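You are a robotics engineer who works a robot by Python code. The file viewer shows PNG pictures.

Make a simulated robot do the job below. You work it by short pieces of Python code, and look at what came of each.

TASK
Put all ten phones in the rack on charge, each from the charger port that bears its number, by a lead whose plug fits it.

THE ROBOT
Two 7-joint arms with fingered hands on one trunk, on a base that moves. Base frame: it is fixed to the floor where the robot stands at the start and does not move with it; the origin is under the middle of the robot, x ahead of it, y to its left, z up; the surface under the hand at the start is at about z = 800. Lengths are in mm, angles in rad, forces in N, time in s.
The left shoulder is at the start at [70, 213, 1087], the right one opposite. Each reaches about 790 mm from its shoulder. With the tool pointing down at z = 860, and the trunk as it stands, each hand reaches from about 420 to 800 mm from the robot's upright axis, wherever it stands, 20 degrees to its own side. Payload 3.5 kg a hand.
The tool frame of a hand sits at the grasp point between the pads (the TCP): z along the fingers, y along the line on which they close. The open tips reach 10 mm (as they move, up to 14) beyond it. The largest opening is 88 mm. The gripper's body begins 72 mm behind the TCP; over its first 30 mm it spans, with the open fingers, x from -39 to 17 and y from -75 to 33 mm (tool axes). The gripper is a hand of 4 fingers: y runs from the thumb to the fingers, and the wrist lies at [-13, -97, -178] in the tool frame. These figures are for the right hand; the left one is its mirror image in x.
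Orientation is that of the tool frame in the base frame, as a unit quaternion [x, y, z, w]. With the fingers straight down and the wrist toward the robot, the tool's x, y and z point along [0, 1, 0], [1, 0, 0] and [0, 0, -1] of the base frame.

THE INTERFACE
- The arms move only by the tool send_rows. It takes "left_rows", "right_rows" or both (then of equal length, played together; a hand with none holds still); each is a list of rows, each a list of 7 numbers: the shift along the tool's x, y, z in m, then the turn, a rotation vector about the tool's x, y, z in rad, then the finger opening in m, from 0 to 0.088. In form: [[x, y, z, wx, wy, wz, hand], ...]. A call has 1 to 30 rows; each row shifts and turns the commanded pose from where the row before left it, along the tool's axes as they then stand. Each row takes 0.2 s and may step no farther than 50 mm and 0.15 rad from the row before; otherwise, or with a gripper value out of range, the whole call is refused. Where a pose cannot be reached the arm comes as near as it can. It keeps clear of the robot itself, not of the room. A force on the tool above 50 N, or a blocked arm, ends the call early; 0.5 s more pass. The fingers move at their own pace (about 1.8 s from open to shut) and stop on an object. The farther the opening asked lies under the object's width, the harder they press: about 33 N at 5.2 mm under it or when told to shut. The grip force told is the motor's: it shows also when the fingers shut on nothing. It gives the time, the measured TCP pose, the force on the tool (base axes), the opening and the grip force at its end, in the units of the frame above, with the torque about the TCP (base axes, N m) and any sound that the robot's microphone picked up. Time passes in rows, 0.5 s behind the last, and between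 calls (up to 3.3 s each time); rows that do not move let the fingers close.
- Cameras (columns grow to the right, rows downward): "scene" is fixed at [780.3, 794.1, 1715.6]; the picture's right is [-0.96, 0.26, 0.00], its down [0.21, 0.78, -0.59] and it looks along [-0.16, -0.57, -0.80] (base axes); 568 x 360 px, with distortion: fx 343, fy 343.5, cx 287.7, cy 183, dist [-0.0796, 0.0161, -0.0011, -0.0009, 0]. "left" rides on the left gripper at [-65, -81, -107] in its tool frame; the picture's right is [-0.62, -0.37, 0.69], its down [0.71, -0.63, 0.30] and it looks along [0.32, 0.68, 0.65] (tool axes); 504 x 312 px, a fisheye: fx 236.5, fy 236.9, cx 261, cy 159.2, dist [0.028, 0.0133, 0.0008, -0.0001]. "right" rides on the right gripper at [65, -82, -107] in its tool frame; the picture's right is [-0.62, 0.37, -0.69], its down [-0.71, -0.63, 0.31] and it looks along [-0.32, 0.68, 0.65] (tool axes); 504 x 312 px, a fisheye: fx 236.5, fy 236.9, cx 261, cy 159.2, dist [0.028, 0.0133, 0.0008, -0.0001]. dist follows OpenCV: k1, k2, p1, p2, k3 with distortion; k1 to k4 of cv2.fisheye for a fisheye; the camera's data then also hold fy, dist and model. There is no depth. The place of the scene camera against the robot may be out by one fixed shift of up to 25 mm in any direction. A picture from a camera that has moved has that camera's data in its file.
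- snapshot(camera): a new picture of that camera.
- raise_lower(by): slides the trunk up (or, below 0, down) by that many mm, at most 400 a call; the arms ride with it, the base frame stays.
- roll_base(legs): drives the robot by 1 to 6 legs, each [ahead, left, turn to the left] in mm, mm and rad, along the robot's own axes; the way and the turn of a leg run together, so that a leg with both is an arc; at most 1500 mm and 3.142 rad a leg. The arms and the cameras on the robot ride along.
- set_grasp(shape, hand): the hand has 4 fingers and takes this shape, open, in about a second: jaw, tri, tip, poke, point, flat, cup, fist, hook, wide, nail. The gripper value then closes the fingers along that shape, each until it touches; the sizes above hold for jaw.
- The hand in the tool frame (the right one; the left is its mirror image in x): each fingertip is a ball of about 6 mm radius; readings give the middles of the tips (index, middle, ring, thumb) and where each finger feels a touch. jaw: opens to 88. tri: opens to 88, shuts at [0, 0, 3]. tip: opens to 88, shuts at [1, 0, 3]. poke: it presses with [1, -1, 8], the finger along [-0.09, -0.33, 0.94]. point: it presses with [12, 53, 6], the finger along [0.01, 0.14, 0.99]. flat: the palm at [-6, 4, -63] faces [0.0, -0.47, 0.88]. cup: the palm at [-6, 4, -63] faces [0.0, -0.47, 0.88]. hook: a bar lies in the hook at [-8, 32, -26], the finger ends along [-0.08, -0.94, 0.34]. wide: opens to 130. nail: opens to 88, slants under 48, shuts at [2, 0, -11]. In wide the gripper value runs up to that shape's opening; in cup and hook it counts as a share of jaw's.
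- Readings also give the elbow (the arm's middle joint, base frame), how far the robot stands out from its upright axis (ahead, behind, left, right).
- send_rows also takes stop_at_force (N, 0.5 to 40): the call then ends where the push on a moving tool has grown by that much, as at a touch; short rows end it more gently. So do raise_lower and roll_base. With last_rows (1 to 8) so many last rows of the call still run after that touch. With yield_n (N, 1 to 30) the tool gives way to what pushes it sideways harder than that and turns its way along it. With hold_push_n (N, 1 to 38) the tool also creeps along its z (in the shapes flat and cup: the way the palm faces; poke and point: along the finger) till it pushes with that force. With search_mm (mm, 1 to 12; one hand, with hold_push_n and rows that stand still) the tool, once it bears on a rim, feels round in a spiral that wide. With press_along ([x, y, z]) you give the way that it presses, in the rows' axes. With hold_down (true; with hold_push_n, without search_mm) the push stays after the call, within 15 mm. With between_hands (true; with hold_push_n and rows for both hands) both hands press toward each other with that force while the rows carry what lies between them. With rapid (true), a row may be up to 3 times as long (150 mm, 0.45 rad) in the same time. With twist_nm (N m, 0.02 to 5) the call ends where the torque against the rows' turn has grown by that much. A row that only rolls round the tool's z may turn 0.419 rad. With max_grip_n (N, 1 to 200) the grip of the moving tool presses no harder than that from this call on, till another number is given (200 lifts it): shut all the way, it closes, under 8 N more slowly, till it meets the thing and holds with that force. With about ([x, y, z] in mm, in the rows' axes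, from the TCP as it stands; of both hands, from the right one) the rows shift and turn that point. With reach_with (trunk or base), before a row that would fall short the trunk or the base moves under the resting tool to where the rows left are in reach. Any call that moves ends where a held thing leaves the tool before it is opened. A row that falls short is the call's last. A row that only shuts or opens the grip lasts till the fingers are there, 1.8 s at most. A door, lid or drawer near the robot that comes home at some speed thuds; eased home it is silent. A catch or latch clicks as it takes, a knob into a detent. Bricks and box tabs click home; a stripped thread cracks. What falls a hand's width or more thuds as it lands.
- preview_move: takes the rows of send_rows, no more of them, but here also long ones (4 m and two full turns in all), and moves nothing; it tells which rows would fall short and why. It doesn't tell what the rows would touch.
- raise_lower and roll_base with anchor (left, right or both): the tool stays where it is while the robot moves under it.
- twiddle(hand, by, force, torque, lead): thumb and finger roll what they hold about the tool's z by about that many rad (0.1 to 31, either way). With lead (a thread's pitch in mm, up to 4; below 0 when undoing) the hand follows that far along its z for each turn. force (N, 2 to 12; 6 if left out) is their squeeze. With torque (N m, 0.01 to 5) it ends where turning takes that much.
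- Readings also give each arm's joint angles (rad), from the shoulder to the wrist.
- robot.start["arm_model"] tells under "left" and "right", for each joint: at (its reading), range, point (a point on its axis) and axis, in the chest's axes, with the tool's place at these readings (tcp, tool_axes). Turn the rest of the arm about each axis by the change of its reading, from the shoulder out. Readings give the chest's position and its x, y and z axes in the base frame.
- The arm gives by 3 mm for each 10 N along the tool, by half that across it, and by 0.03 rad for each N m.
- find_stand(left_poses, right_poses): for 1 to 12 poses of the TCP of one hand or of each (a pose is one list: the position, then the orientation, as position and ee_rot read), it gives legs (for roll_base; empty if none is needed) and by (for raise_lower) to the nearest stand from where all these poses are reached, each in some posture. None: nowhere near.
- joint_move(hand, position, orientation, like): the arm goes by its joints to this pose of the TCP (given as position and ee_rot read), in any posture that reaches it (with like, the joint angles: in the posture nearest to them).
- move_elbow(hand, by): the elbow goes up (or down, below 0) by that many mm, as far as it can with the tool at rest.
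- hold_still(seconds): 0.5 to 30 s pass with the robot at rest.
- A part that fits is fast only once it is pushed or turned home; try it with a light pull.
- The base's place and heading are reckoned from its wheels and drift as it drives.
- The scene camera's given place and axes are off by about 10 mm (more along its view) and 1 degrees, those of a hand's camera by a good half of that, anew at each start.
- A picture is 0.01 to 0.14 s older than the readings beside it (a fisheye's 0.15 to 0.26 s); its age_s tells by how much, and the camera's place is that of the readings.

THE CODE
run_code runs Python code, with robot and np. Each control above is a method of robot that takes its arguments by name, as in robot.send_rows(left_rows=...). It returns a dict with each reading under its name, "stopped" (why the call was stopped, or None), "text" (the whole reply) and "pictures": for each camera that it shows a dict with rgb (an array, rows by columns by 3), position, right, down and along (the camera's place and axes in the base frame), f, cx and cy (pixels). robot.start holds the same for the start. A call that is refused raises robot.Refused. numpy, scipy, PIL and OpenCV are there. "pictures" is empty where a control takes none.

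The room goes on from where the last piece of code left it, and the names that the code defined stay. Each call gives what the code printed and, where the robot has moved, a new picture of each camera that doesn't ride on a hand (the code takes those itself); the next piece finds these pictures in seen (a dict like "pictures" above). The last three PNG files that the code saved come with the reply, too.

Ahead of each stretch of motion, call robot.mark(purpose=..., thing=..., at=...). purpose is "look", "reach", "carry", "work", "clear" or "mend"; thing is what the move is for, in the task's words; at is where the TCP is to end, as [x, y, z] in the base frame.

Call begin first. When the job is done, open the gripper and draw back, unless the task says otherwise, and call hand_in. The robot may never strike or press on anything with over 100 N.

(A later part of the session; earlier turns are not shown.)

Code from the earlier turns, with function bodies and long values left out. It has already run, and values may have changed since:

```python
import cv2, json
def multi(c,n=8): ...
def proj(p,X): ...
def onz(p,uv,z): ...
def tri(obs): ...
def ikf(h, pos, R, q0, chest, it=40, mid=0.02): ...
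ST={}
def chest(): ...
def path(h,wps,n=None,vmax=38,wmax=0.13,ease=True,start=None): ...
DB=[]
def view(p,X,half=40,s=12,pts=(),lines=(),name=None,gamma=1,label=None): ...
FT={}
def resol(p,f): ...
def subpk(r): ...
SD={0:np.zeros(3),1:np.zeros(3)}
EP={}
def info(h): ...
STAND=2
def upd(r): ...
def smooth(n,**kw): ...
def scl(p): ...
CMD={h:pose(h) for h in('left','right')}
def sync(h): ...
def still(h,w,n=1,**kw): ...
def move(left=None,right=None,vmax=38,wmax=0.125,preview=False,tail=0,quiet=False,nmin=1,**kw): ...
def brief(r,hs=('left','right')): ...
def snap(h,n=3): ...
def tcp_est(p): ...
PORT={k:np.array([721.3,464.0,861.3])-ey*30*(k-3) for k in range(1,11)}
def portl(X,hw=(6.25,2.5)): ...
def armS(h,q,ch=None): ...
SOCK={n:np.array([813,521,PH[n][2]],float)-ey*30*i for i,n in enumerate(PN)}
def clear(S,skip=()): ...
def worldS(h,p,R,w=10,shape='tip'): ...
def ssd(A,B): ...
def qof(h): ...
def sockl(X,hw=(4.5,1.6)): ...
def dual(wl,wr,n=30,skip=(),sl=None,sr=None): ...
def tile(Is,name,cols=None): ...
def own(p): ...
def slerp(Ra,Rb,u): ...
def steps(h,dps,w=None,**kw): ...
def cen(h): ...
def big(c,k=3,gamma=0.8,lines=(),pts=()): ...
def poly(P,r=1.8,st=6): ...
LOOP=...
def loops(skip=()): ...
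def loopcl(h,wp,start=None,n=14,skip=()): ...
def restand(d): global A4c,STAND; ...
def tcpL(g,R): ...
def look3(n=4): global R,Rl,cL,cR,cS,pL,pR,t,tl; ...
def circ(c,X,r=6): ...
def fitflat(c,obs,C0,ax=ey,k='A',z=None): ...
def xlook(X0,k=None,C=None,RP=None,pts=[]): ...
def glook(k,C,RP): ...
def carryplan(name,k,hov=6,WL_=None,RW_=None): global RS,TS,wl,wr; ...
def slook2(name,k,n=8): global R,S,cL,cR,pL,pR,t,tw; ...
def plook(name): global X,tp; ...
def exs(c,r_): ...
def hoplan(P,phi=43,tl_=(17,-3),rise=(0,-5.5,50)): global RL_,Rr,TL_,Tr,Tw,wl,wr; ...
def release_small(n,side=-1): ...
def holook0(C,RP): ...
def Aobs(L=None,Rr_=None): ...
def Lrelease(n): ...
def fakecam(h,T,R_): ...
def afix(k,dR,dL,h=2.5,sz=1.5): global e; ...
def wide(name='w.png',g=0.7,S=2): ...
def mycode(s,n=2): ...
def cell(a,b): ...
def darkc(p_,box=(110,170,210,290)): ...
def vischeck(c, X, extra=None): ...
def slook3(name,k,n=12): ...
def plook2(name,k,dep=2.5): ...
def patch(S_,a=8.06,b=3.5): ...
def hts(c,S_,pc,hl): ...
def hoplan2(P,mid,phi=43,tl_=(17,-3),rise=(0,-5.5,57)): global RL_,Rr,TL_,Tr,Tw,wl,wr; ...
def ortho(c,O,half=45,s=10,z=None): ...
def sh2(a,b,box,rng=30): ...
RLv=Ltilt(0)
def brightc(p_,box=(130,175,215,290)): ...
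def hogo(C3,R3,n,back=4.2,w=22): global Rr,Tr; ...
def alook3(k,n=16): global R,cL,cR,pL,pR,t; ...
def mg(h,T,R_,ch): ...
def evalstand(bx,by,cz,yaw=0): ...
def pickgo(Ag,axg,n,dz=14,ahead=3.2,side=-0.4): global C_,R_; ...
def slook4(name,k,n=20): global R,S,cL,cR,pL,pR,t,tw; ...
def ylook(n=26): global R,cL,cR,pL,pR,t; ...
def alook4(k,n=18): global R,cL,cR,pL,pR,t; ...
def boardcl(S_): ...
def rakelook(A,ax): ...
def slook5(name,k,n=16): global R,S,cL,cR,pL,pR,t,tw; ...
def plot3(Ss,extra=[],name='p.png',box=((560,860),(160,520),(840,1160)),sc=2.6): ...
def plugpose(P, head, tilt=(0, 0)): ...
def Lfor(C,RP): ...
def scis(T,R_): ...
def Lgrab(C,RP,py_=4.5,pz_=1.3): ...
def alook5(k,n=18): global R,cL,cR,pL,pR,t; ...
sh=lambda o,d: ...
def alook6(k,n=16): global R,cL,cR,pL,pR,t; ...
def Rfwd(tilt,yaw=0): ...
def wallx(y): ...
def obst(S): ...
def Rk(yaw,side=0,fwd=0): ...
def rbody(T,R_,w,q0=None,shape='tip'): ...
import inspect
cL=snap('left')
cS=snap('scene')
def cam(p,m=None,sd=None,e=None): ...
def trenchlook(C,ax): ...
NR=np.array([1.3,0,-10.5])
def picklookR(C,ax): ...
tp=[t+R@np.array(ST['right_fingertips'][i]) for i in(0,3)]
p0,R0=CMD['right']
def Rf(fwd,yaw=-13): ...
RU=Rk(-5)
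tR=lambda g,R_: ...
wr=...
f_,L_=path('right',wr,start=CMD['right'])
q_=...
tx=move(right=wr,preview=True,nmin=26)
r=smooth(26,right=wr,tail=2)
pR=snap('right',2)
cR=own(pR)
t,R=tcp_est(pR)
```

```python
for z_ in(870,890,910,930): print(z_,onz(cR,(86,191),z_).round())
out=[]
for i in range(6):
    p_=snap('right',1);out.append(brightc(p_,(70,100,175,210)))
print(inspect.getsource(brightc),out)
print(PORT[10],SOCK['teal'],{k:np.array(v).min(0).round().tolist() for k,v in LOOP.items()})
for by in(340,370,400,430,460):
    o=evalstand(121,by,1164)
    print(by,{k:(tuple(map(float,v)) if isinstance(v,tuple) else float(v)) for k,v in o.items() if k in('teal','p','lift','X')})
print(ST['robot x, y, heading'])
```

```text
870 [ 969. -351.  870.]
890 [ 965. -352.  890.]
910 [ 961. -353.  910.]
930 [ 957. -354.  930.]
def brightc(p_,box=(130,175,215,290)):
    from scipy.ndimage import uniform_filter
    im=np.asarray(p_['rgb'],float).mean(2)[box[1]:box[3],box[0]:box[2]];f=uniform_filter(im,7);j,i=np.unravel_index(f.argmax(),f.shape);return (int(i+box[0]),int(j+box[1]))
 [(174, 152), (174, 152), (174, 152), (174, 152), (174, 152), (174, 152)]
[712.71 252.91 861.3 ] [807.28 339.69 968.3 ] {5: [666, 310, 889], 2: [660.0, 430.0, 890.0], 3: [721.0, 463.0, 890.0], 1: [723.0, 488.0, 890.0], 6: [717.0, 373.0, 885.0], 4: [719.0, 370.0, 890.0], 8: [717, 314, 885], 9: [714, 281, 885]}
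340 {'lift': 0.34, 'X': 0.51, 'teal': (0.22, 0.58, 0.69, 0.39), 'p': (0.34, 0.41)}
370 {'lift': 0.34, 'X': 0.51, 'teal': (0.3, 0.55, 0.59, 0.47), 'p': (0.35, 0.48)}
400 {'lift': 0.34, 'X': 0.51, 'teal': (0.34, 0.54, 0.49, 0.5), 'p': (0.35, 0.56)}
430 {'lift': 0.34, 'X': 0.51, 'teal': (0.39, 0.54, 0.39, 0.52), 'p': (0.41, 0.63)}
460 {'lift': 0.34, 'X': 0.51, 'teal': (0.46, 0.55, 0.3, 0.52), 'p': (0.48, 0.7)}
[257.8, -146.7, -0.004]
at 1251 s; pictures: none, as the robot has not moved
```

```python
RU=Rk(0)
wr=[(tR((900,-462,1226),RU),slerp(CMD['right'][1],RU,.4),0),(tR((780,-466,1214),RU),RU,0)]
tx=move(right=wr,preview=True,nmin=14)
assert 'every row is in reach' in tx
robot.mark(purpose='carry',thing='last lead to the rack (for phone 10)',at=[642,91,1204])
r=smooth(14,right=wr);print(r.get('heard'));info('right')
pR=snap('right',1);cR=own(pR);t,R=tcp_est(pR);cR20=cR;big(cR,3).save('a.png')
print(ST['stands out'] if 'stands out' in ST else [k for k in ST])
```

```text
14 every row is in reach
right fingertips at the last pose, as now bent (base frame): [[789.0, -464.0, 1213.0], [779.0, -474.0, 1252.0], [776.0, -488.0, 1258.0], [769.0, -464.0, 1215.0]]
t 1254.8 stopped=None
 right p=[780.4, -466.7, 1201.8] F=[0.3, 0.1, -0.7] w=6.9 g=7.4 q=[ 2.97  0.51  0.26  1.67  0.68 -0.55 -0.56]
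   touch [[2.1, 5.2, -8.8], None, None, [0.9, -6.8, -9.9]]
  err right [ 0.5  0.6 -1.7] [-0.2  0.3 -0. ]
None
  tips [[3.3, 8.3, -9.8], [2.1, -11.6, -11.7]] mid [ 778.9 -463.9 1212.6] touch [[2.1, 5.2, -8.8], None, None, [0.9, -6.8, -9.9]]
[567.0, 265.0, 272.0, 423.0]
at 1256 s; pictures: scene, a.png
```

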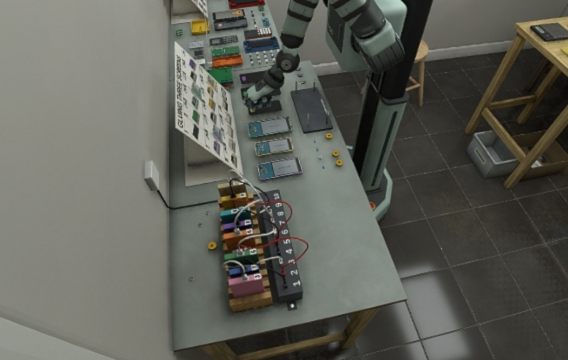

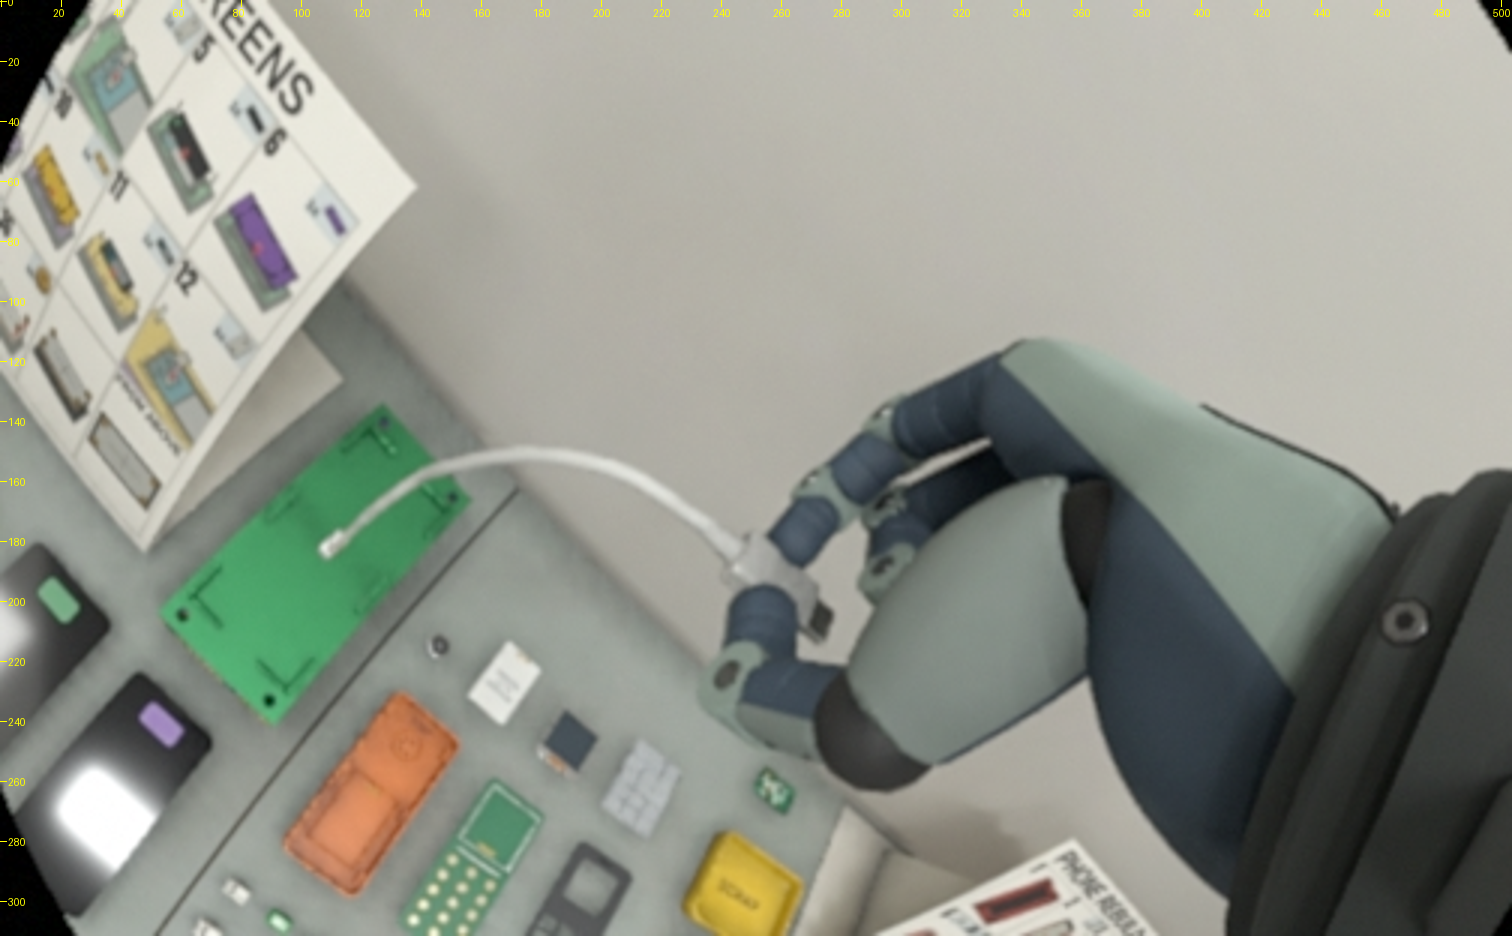

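```python
r=upd(robot.roll_base(legs=[[-138,110,0],[0,447,0]]));brief(r);print(r['robot x, y, heading'],r['chest position'],r.get('heard'));sync('left');sync('right')
look3(2);info('right')
ls=[portl(PORT[k]) for k in(10,)]+[sockl(SOCK[n]) for n in('teal',)]
big(cR,3,lines=ls).save('a.png');big(cL,3,lines=ls).save('b.png');view(cS,(290,170),90,7,gamma=0.8,lines=ls).save('c.png')
```

```text
t 1262.5 stopped=None
 left p=[544.5, 523.1, 939.6] F=[-0.4, 0.4, -0.9] w=20.1 g=0.1 q=[ 2.6  -0.14  0.39  2.41  0.32  0.43  0.38]
 right p=[647.8, 96.5, 1203.7] F=[0.0, 0.9, -0.5] w=6.9 g=7.1 q=[ 2.97  0.51  0.27  1.67  0.68 -0.55 -0.56]
   touch [[1.0, 4.2, -8.1], None, None, [0.6, -7.6, -9.9]]
[129.9, 409.9, -0.006] [132.0, 413.0, 1164.6] None
  tips [[3.3, 8.3, -9.8], [2.1, -11.6, -11.7]] mid [ 646.3   99.3 1214.5] touch [[1.0, 4.2, -8.1], None, None, [0.6, -7.6, -9.9]]
at 1268 s; pictures: scene, a.png, b.png, c.png
```

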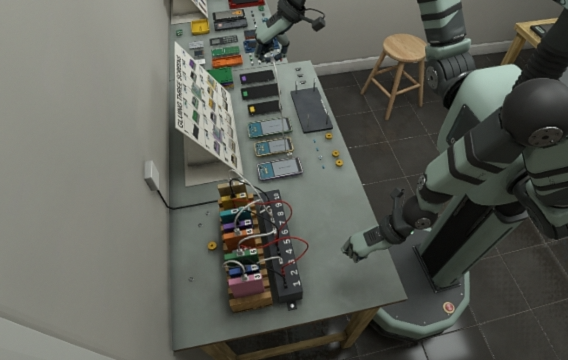

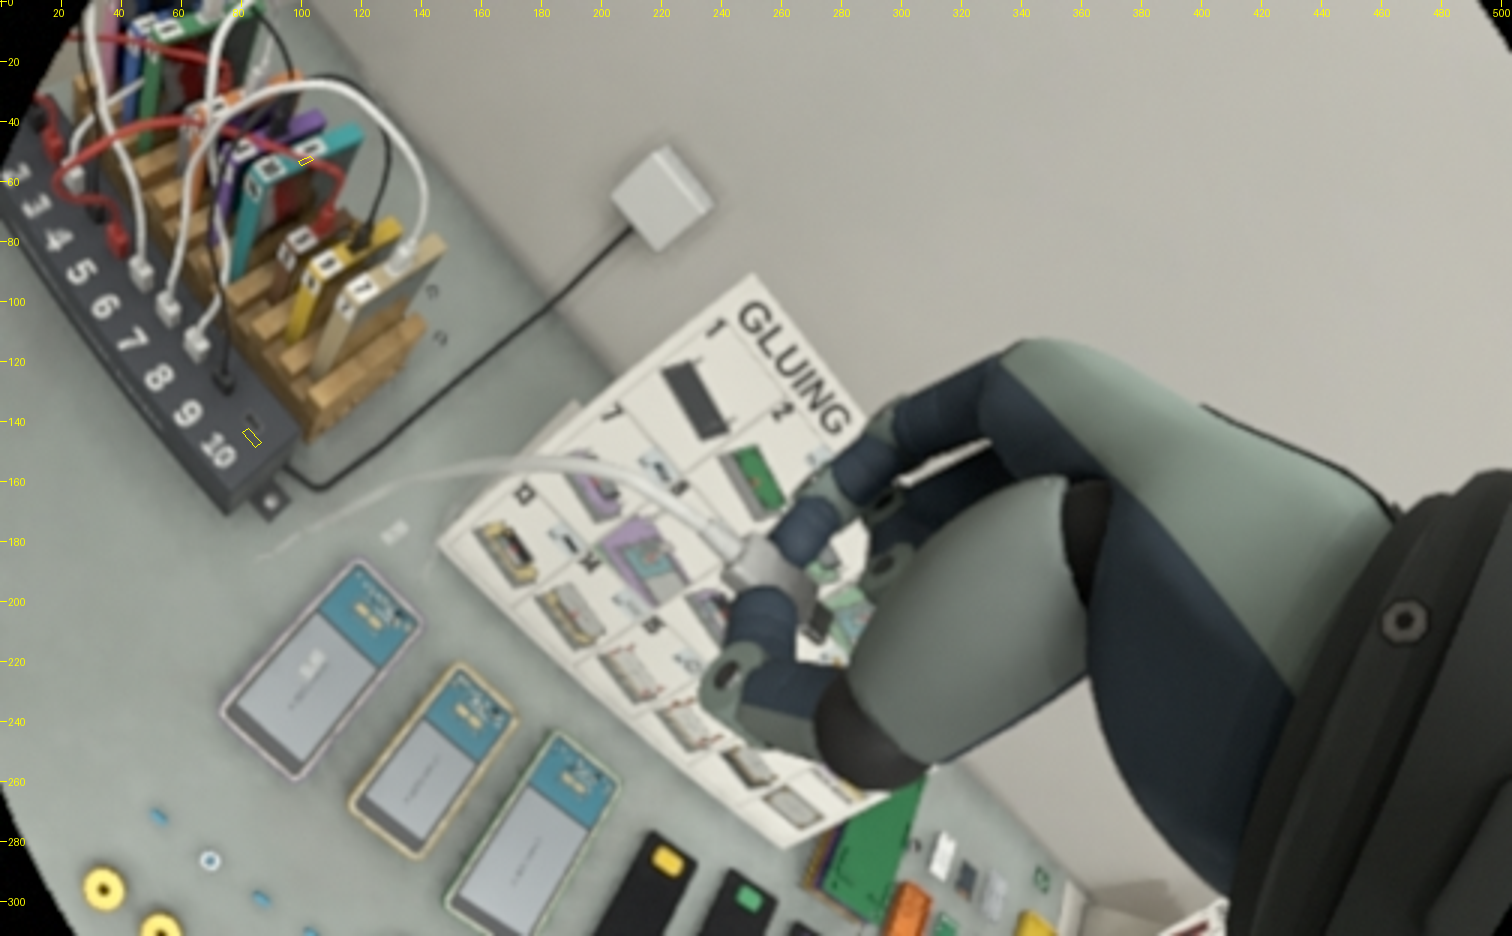

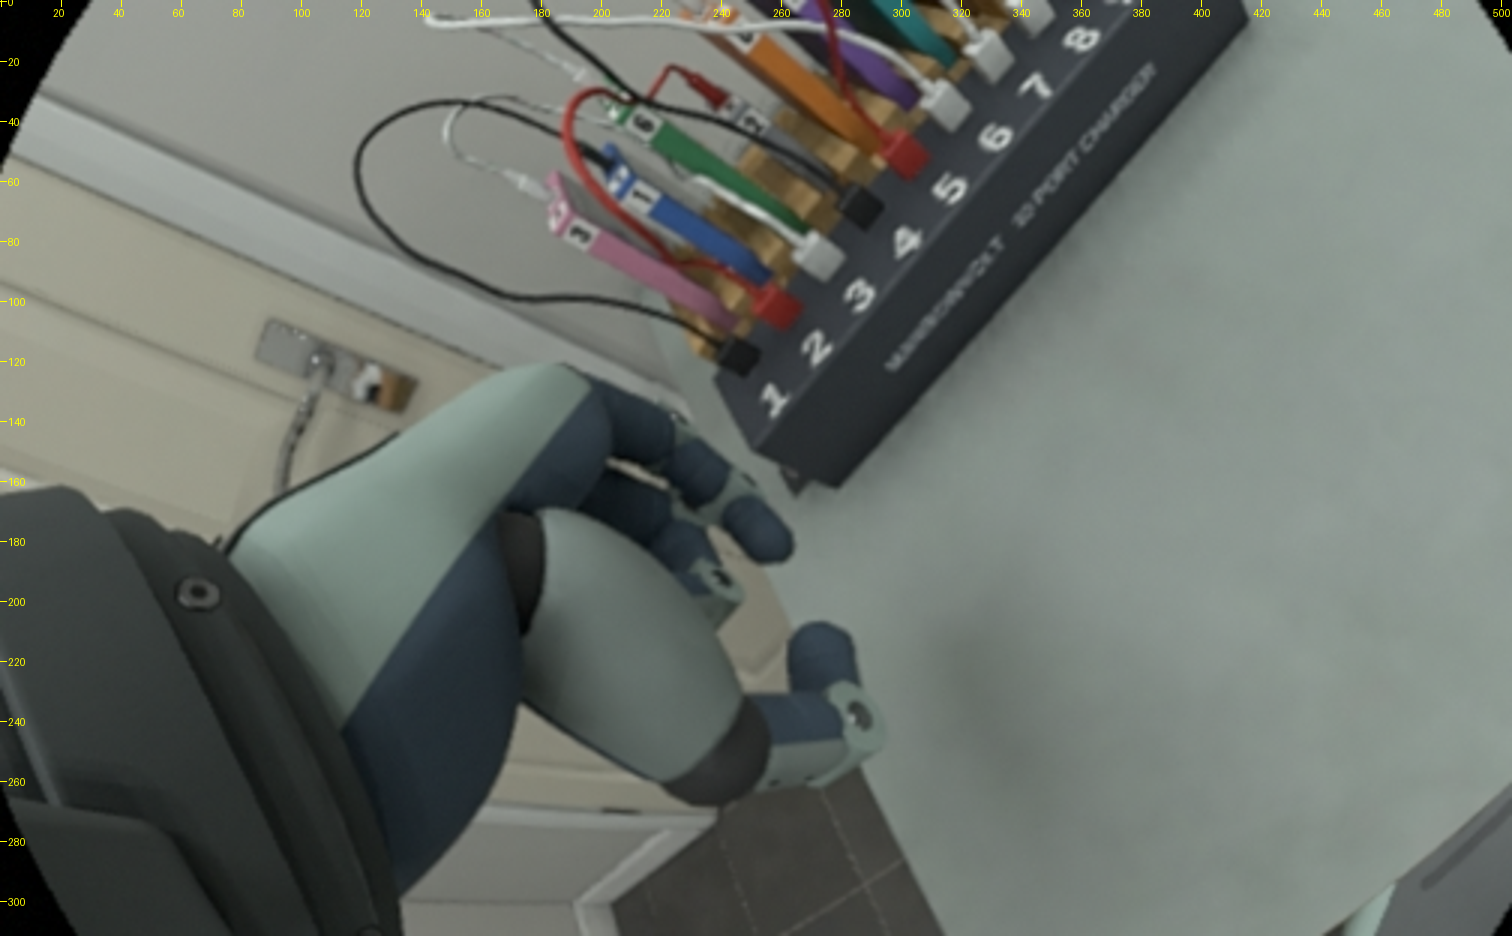

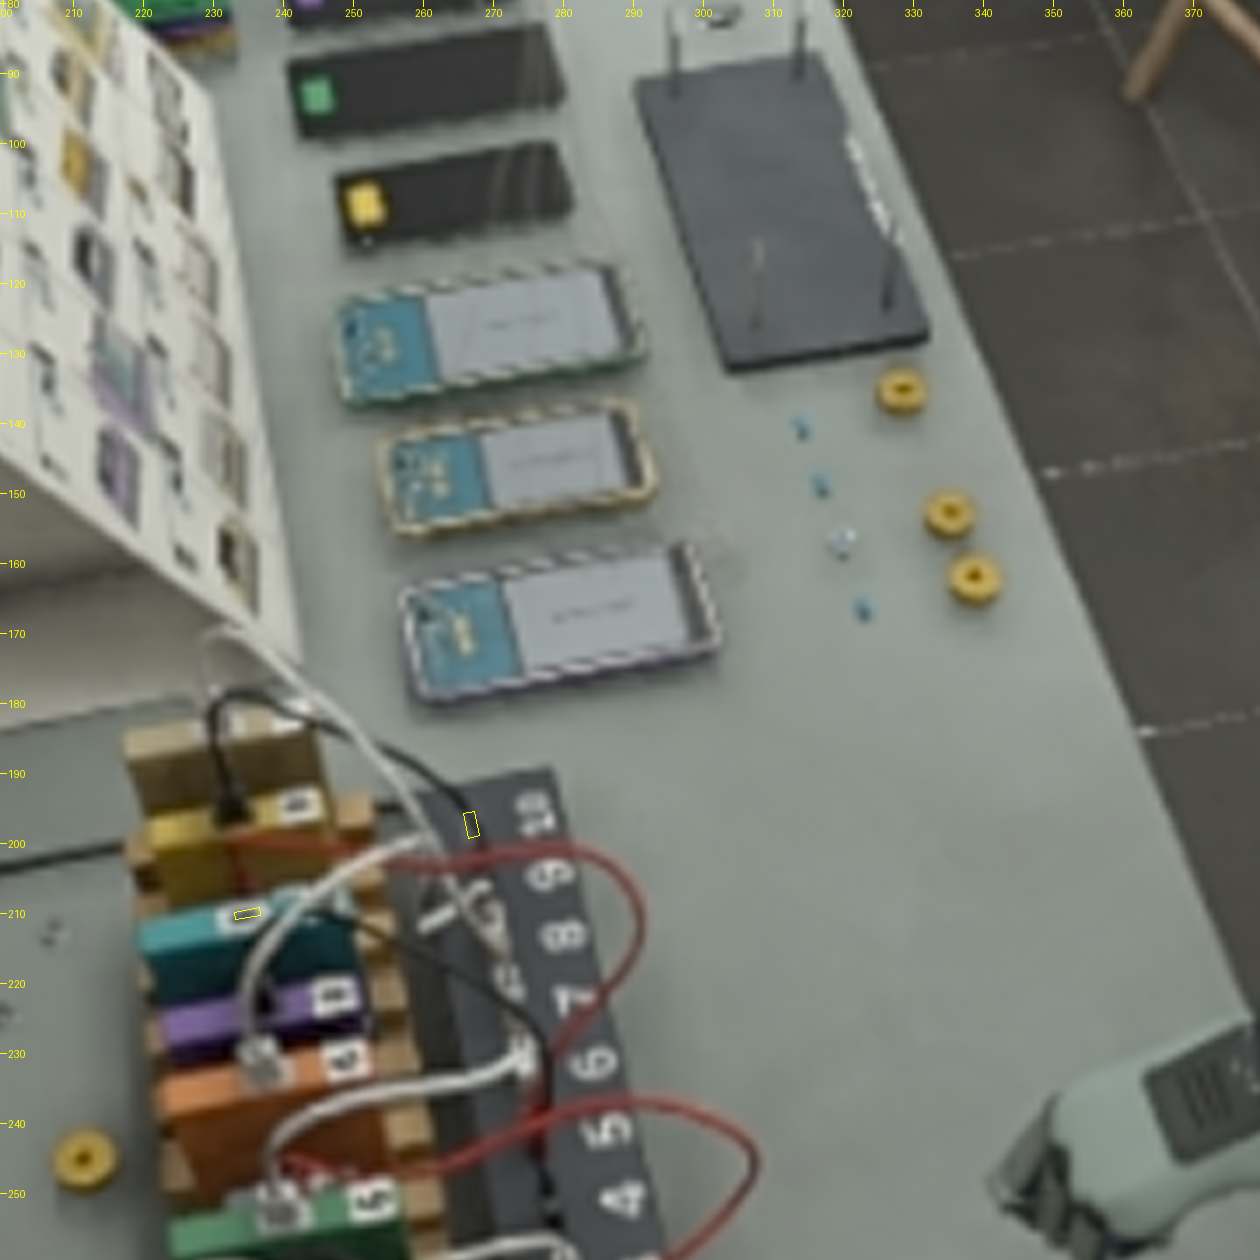

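```python
look3(8)
cams0={i:cam(DB[i],sd=SD[DB[i]['stand']],e=EP.get(i)) for i in range(7)}
sh0=-SD[STAND]*[1,1,0]
obs=[]
for k,f_ in FT.items():
    if not k.startswith('n'): continue
    res_=f_['hw']/20;n_=int(12/res_)
    cand=sorted([(resol(p_,f_),i) for i,p_ in cams0.items() if patch(p_,f_['X'],f_['u'],f_['v'],f_['hw'],res_)[1]],reverse=True)
    T_=cv2.GaussianBlur(patch(cams0[cand[0][1]],f_['X'],f_['u'],f_['v'],f_['hw'],res_)[0],(0,0),1.5)
    for nm,c_ in(('R',cR),('L',cL)):
        I_,ok=patch(c_,f_['X']+sh0,f_['u'],f_['v'],f_['hw']+n_*res_,res_)
        if not ok: continue
        kk=subpk(cv2.matchTemplate(cv2.GaussianBlur(I_,(0,0),1.0),T_,cv2.TM_CCOEFF_NORMED))
        if kk and kk[2]>0.7:
            dd=f_['u']*(kk[0]-n_)*res_+f_['v']*(kk[1]-n_)*res_;obs.append((nm,f_['X']+sh0,dd));print(k,nm,(f_['X']+sh0).round(),dd.round(1),round(kk[2],2))
tile([view(cR,PORT[10],16,24,gamma=0.6,lines=[portl(PORT[10])]),view(cR,SOCK['teal'],16,24,gamma=0.9,lines=[sockl(SOCK['teal'])])],'z.png',2)
```

```text
Traceback (most recent call last):
  File "code734", line 8, in <module>
    cand=sorted([(resol(p_,f_),i) for i,p_ in cams0.items() if patch(p_,f_['X'],f_['u'],f_['v'],f_['hw'],res_)[1]],reverse=True)
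                                                               ~~~~~^^^^^^^^^^^^^^^^^^^^^^^^^^^^^^^^^^^^^^^^^^
TypeError: patch() takes from 1 to 3 positional arguments but 6 were given
at 1276 s; pictures: none, as the robot has not moved
```

```python
def patchP(p,X,u,v,hw,rs):
    a=np.arange(-hw,hw+1e-6,rs);G_=X+a[None,:,None]*u+a[:,None,None]*v;uv=proj(p,G_).astype(np.float32)
    H_,W_=p['rgb'].shape[:2];ok=uv[...,0].min()>0 and uv[...,0].max()<W_-1 and uv[...,1].min()>0 and uv[...,1].max()<H_-1
    return cv2.remap(np.asarray(p['rgb'],np.float32).mean(2),uv[...,0],uv[...,1],cv2.INTER_CUBIC),ok
def mapshift(cs,srch=12):
    sh0=-SD[STAND]*[1,1,0];obs=[]
    for k,f_ in FT.items():
        if not k.startswith('n'): continue
        res_=f_['hw']/20;n_=int(srch/res_)
        cand=sorted([(resol(p_,f_),i) for i,p_ in cams0.items() if patchP(p_,f_['X'],f_['u'],f_['v'],f_['hw'],res_)[1]],reverse=True)
        if not cand: continue
        T_=cv2.GaussianBlur(patchP(cams0[cand[0][1]],f_['X'],f_['u'],f_['v'],f_['hw'],res_)[0],(0,0),1.5)
        for nm,c_ in cs:
            I_,ok=patchP(c_,f_['X']+sh0,f_['u'],f_['v'],f_['hw']+n_*res_,res_)
            if not ok: continue
            kk=subpk(cv2.matchTemplate(cv2.GaussianBlur(I_,(0,0),1.0),T_,cv2.TM_CCOEFF_NORMED))
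            if kk and kk[2]>0.7:
                dd=f_['u']*(kk[0]-n_)*res_+f_['v']*(kk[1]-n_)*res_;obs.append((nm,f_['X']+sh0,dd));print(k,nm,(f_['X']+sh0).round(),dd.round(1),round(kk[2],2))
    return obs
ob_=mapshift((('R',cR),('L',cL)))
tile([view(cR,PORT[10],16,24,gamma=0.6,lines=[portl(PORT[10])]),view(cR,SOCK['teal'],16,24,gamma=0.9,lines=[sockl(SOCK['teal'])])],'z.png',2)
```

```text
n1 L [694. 516. 861.] [8.7 6.7 0. ] 0.97
n2 L [690. 488. 861.] [7.6 6.4 0. ] 0.95
n3 L [694. 458. 861.] [7.5 6.4 0. ] 0.96
n4 L [690. 433. 861.] [7.2 6.5 0. ] 0.98
n5 R [686. 404. 861.] [7.8 6.5 0. ] 0.97
n5 L [686. 404. 861.] [6.9 6.4 0. ] 0.98
n6 R [686. 375. 862.] [7.5 6.5 0. ] 0.98
n6 L [686. 375. 862.] [6.5 6.3 0. ] 0.99
n7 L [729. 328. 794.] [ 8.2 -1.7 -0. ] 0.97
n8 R [694. 309. 856.] [5.7 5.1 0. ] 0.99
n9 R [681. 261. 862.] [6.4 6.5 0. ] 0.98
n10 R [687. 252. 862.] [6.5 6.6 0. ] 0.98
at 1276 s; pictures: z.png
```

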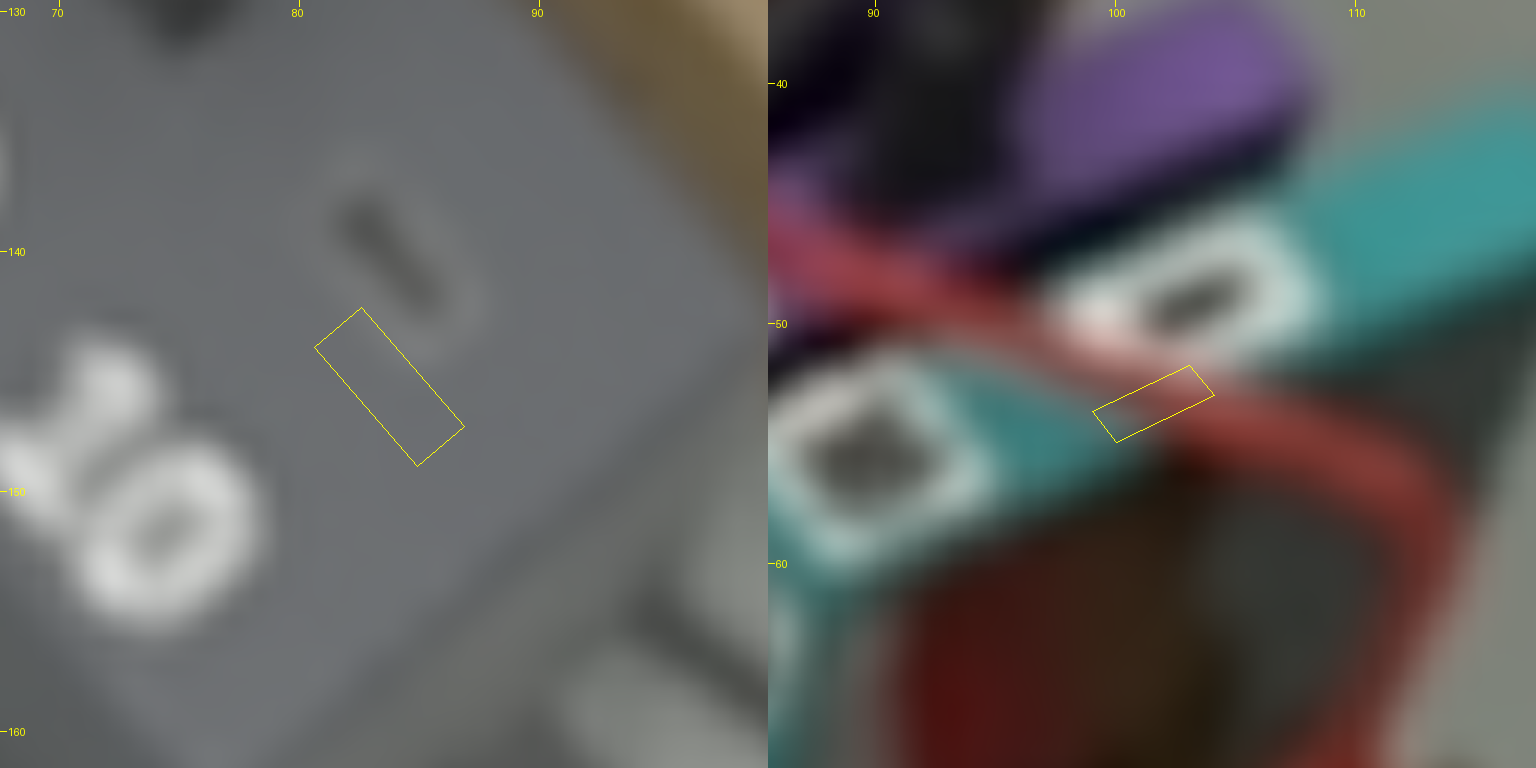

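```python
restand((6.7,6.4))
cR1=own(snap('right',1));cS1=scl(multi('scene',1));cR2=own(snap('right',1))
print(ST['t'])
X0=np.array([655,190,900.])
tile([view(cR1,X0,60,8,gamma=0.9),view(cR2,X0,60,8,gamma=0.9),view(cS1,X0,40,12,gamma=0.9,pts=[X0,X0+[0,0,100],X0+[0,0,200]]),view(cR2,PORT[10],60,8,gamma=0.7,lines=[portl(PORT[10]),sockl(SOCK['teal'])])],'z.png',2)
```

```text
5 [-6.08 -5.6   0.  ]
1262.5
at 1276 s; pictures: z.png
```

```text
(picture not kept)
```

```python
Xb,e_=tri([(cR2,(95,205.5)),(cS1,(284,159))]);print(Xb,e_)
p0,R0=CMD['right'];P0r=p0+R0@NR;print(P0r,Xb-P0r)
print(onz(cS1,(284.3,165.3),Xb[2]-21))
print(qof('right'),qof('left'),chest()[0])
for P_ in [(600,250,1200),(565,380,1180),(560,440,1160),(560,440,1130),(560,380,1100),(560,300,1020),(558,230,900),(555,190,806)]:
    T=tR(P_,RU);q_,e_,m_=ikf('right',T,RU,qof('right'),chest());print(P_,round(e_,1),round(m_,2),q_.round(2))
print({k:np.array(v).min(0).round().tolist() for k,v in LOOP.items()})
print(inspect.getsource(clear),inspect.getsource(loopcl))
```

```text
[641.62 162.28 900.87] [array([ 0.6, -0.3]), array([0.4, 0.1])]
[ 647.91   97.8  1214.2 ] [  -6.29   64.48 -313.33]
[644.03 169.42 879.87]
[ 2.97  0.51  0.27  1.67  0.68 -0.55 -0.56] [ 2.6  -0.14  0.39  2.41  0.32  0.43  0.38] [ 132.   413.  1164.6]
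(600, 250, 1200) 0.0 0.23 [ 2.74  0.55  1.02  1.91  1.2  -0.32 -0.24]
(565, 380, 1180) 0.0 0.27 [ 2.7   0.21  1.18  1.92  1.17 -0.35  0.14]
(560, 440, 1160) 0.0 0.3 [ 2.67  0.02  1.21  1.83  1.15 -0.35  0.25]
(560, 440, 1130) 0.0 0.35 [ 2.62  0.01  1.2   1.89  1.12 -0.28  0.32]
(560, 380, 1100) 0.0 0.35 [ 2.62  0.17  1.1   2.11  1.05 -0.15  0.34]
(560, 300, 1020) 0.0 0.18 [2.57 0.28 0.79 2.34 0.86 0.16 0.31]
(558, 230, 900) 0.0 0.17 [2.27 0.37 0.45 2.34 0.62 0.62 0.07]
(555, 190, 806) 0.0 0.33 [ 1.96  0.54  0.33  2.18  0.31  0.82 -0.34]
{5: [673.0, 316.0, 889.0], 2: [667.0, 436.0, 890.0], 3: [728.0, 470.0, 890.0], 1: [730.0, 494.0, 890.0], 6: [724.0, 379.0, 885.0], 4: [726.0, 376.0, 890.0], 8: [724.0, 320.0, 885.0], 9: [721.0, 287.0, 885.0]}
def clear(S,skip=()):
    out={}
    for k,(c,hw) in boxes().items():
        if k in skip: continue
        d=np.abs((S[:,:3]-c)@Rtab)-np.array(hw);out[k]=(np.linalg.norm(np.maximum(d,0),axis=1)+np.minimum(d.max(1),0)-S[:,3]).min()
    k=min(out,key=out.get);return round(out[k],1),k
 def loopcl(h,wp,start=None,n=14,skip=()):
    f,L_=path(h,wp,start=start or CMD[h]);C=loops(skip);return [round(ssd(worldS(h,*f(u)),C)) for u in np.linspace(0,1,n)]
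at 1276 s; pictures: none, as the robot has not moved
```

```python
wr=[(tR((602,225,1205),RU),RU,0),(tR((580,390,1185),RU),RU,0),(tR((576,490,1160),RU),RU,0)]
wl=[(tcpL((530,655,915),RLv),RLv,19)]
T=dual(wl,wr);print(loopcl('right',wr))
# hanging cord against the left hand and arm
fl,_=path('left',wl,start=CMD['left']);fr,_=path('right',wr,start=CMD['right'])
for i,u in enumerate(np.linspace(0,1,31)):
    if i%5: continue
    pr=fr(u)[0];cord=poly([pr+[0,30,0],pr+[-3,55,-80],pr+[-6,65,-200],pr+[-6,66,-340]])
    SL=np.vstack([worldS('left',*fl(u),'nail'),armS('left',T['left'][i,:7])]);print(round(u,2),round(ssd(cord,SL)),round(ssd(cord,loops())),clear(cord,('table',)))
tx=move(left=wl,right=wr,preview=True,nmin=22)
```

```text
mutual 314 at 0; dist [512.]
  left clear 130.5 ('table', 0.0) ikerr 0.0 margin 0.04 [ 2.5   0.41 -0.05  2.45  0.05  0.61 -0.41]
  right clear 247.2 ('board', 0.0) ikerr 8.7 margin 0.02 [ 2.95  0.51  0.27  1.67  0.68 -0.55 -0.56]
[291, 274, 257, 242, 230, 218, 208, 200, 194, 191, 188, 176, 169, 166]
0.0 334 146 (np.float64(78.0), 'charger')
0.17 289 116 (np.float64(52.7), 'charger')
0.33 243 106 (np.float64(76.7), 'charger')
0.5 203 84 (np.float64(88.2), 'charger')
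0.67 166 101 (np.float64(99.7), 'charger')
0.83 129 91 (np.float64(107.9), 'charger')
1.0 87 110 (np.float64(113.1), 'charger')
22 every row is in reach
left fingertips at the last pose, as now bent (base frame): [[546.0, 655.0, 914.0], [526.0, 665.0, 944.0], [525.0, 679.0, 951.0], [514.0, 657.0, 915.0]]
right fingertips at the last pose, as now bent (base frame): [[586.0, 490.0, 1158.0], [575.0, 481.0, 1197.0], [572.0, 467.0, 1203.0], [565.0, 490.0, 1159.0]]
at 1276 s; pictures: scene
```

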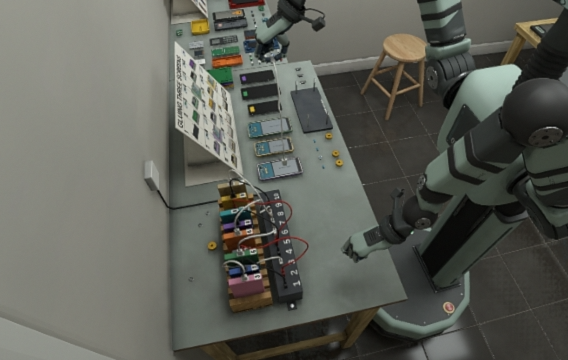

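```python
wl=[(tcpL((558,665,905),RLv),RLv,19)]
tx=move(left=wl,right=wr,preview=True,nmin=22);assert 'every row is in reach' in tx
robot.mark(purpose='carry',thing='last lead, to lay it on the free part of the bench',at=wr[-1][0].round().tolist())
r=smooth(22,left=wl,right=wr,tail=1);print(r.get('heard'));info('right')
look3(1);X0=np.array([570,555,835.])
tile([view(cR,X0,50,9,gamma=0.9,pts=[X0]),view(cL,X0,50,9,gamma=0.9,pts=[X0]),view(cS,X0,30,15,gamma=0.9,pts=[X0])],'z.png',2)
```

```text
22 every row is in reach
left fingertips at the last pose, as now bent (base frame): [[574.0, 665.0, 904.0], [555.0, 674.0, 934.0], [553.0, 688.0, 941.0], [542.0, 667.0, 905.0]]
right fingertips at the last pose, as now bent (base frame): [[586.0, 490.0, 1158.0], [575.0, 481.0, 1197.0], [572.0, 467.0, 1203.0], [565.0, 490.0, 1159.0]]
t 1281.7 stopped=None
 left p=[557.1, 666.9, 894.1] F=[-0.1, -0.1, 0.0] w=20.1 g=0.1 q=[ 2.45  0.38 -0.06  2.35  0.01  0.56 -0.4 ]
 right p=[576.5, 486.5, 1148.9] F=[0.8, 0.1, 0.3] w=6.9 g=6.9 q=[ 2.64 -0.13  1.2   1.63  1.14 -0.39  0.22]
   touch [[1.9, 4.6, -8.3], None, None, [1.2, -8.5, -9.9]]
  err left [-1.  -0.1 -0.1] [ 0.2 -0.4  0.3]
  err right [ 0.6 -2.2 -0.6] [ 0.2 -0.1 -0. ]
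None
  tips [[3.3, 8.3, -9.8], [1.9, -12.3, -11.5]] mid [ 574.6  489.1 1159.6] touch [[1.9, 4.6, -8.3], None, None, [1.2, -8.5, -9.9]]
at 1285 s; pictures: scene, z.png
```

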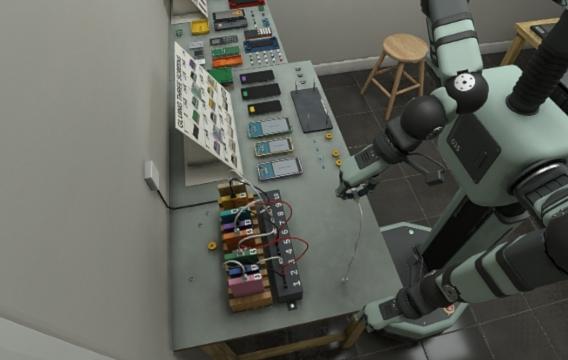

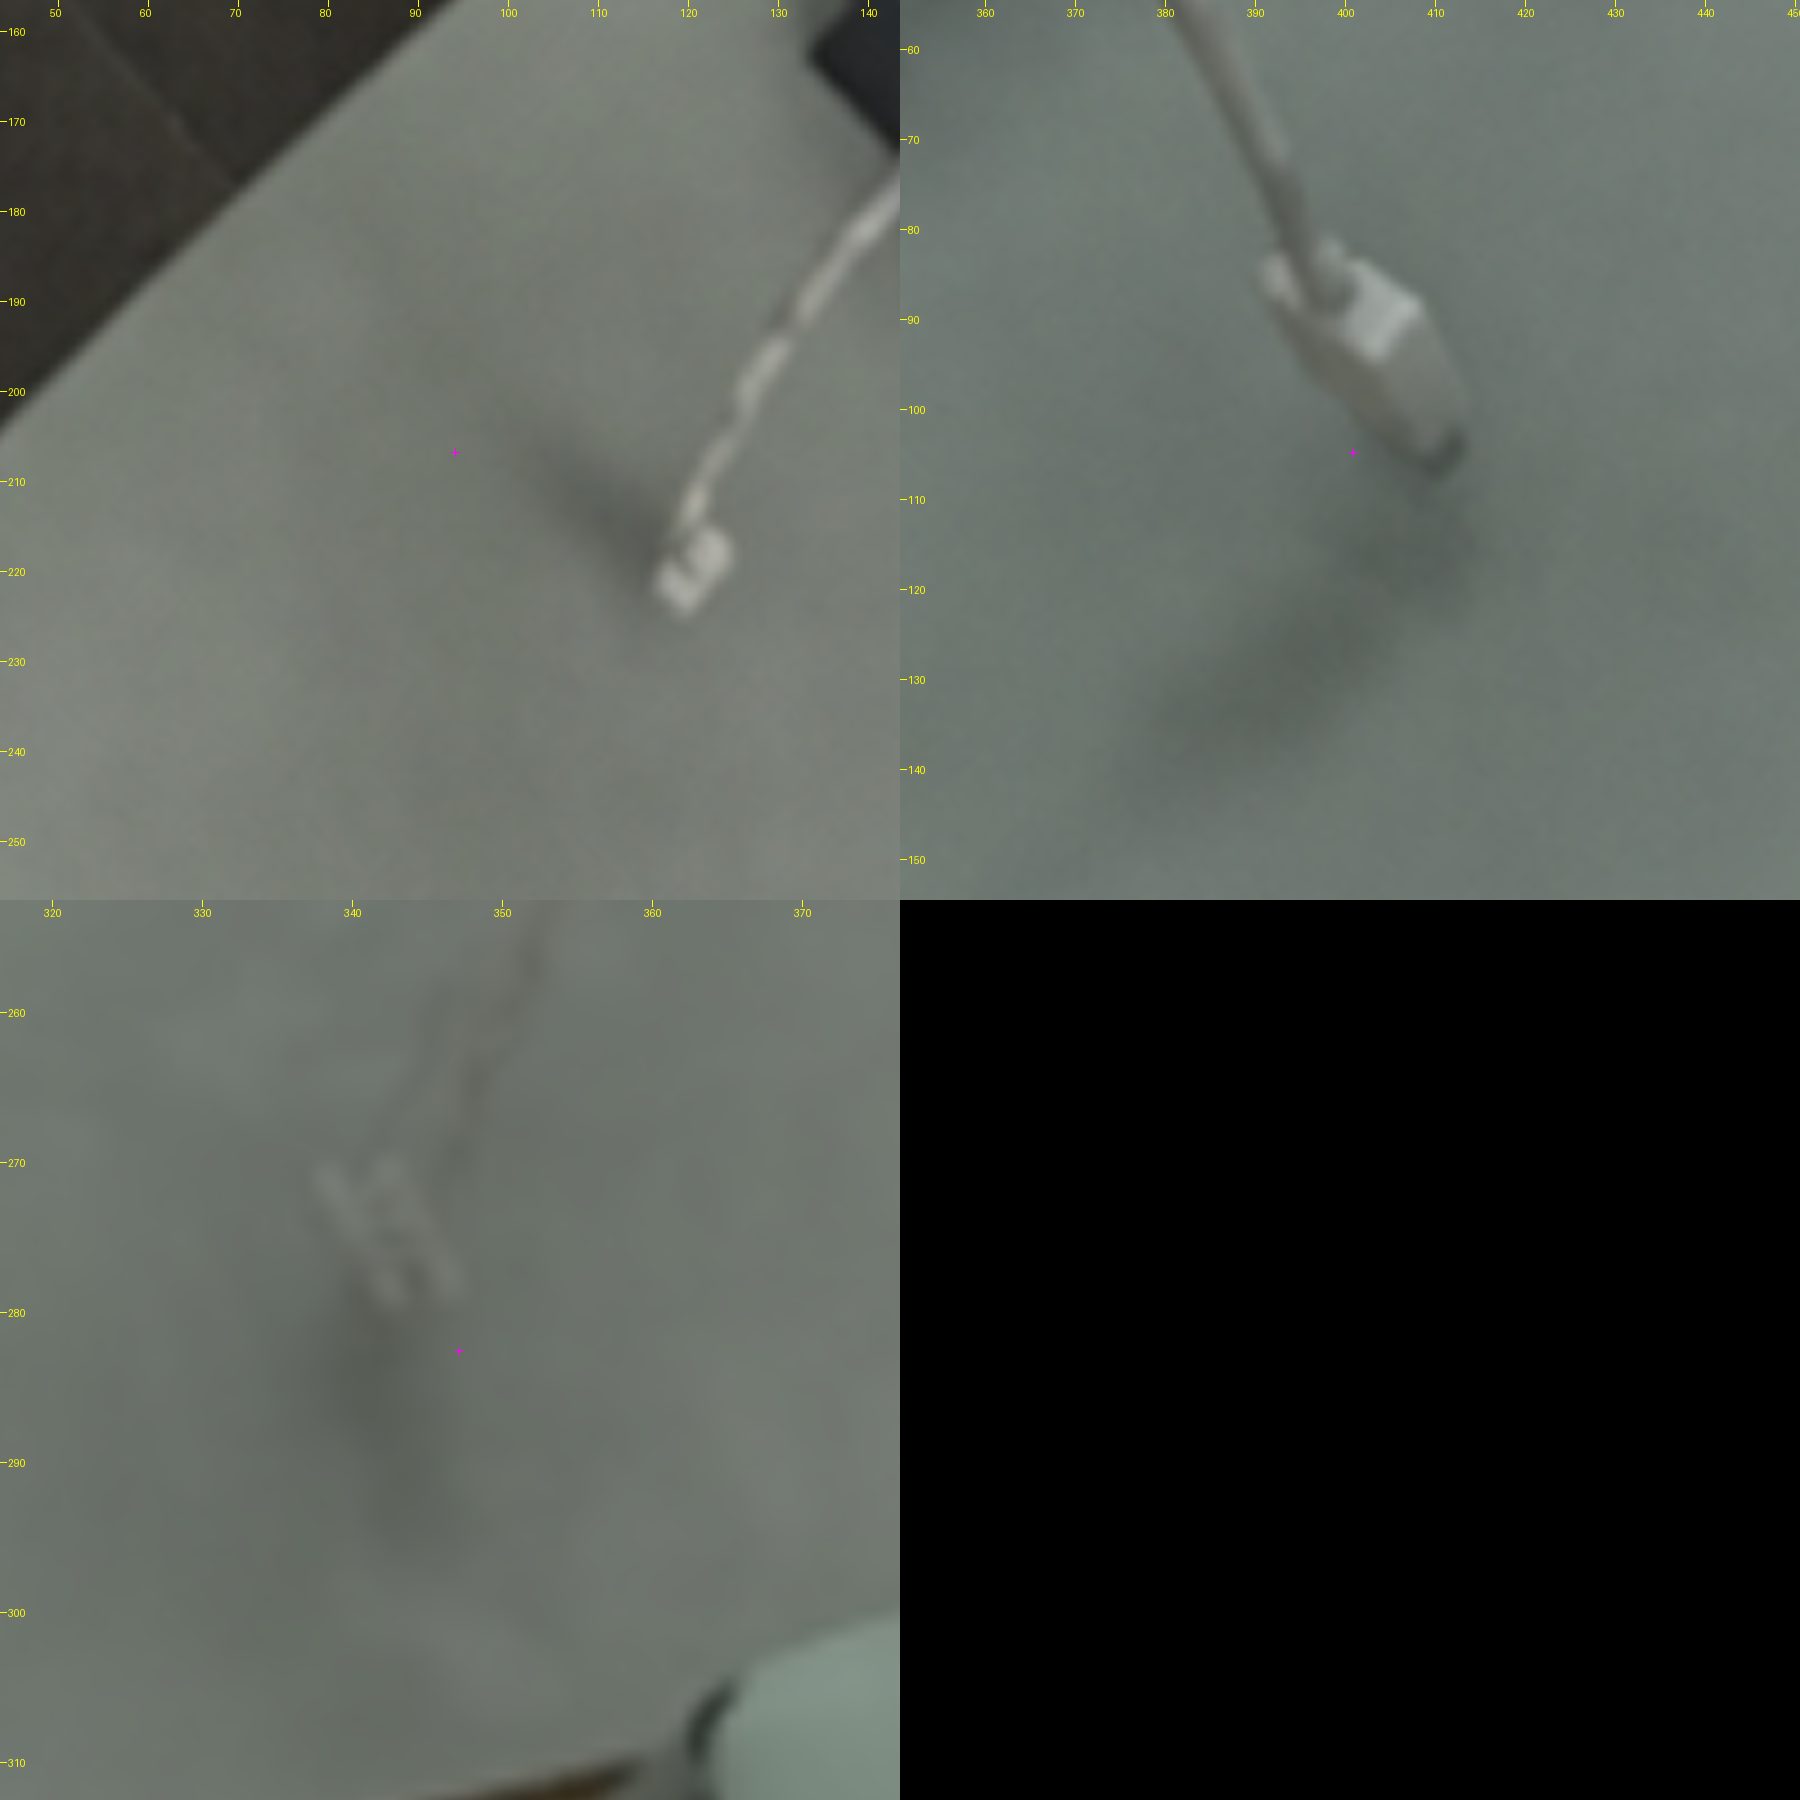

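```python
o_=[]
for i in range(10):
    c_=own(snap('left',1));o_.append(brightc(c_,(360,50,440,130)))
print(o_)
look3(1);X0=np.array([570,555,835.])
tile([view(cR,X0,40,12,gamma=0.9,pts=[X0]),view(cL,X0,40,12,gamma=0.9,pts=[X0])],'z.png',2)
```

```text
[(404, 90), (404, 90), (404, 90), (404, 90), (404, 90), (404, 90), (404, 90), (404, 90), (404, 90), (404, 90)]
at 1285 s; pictures: z.png
```

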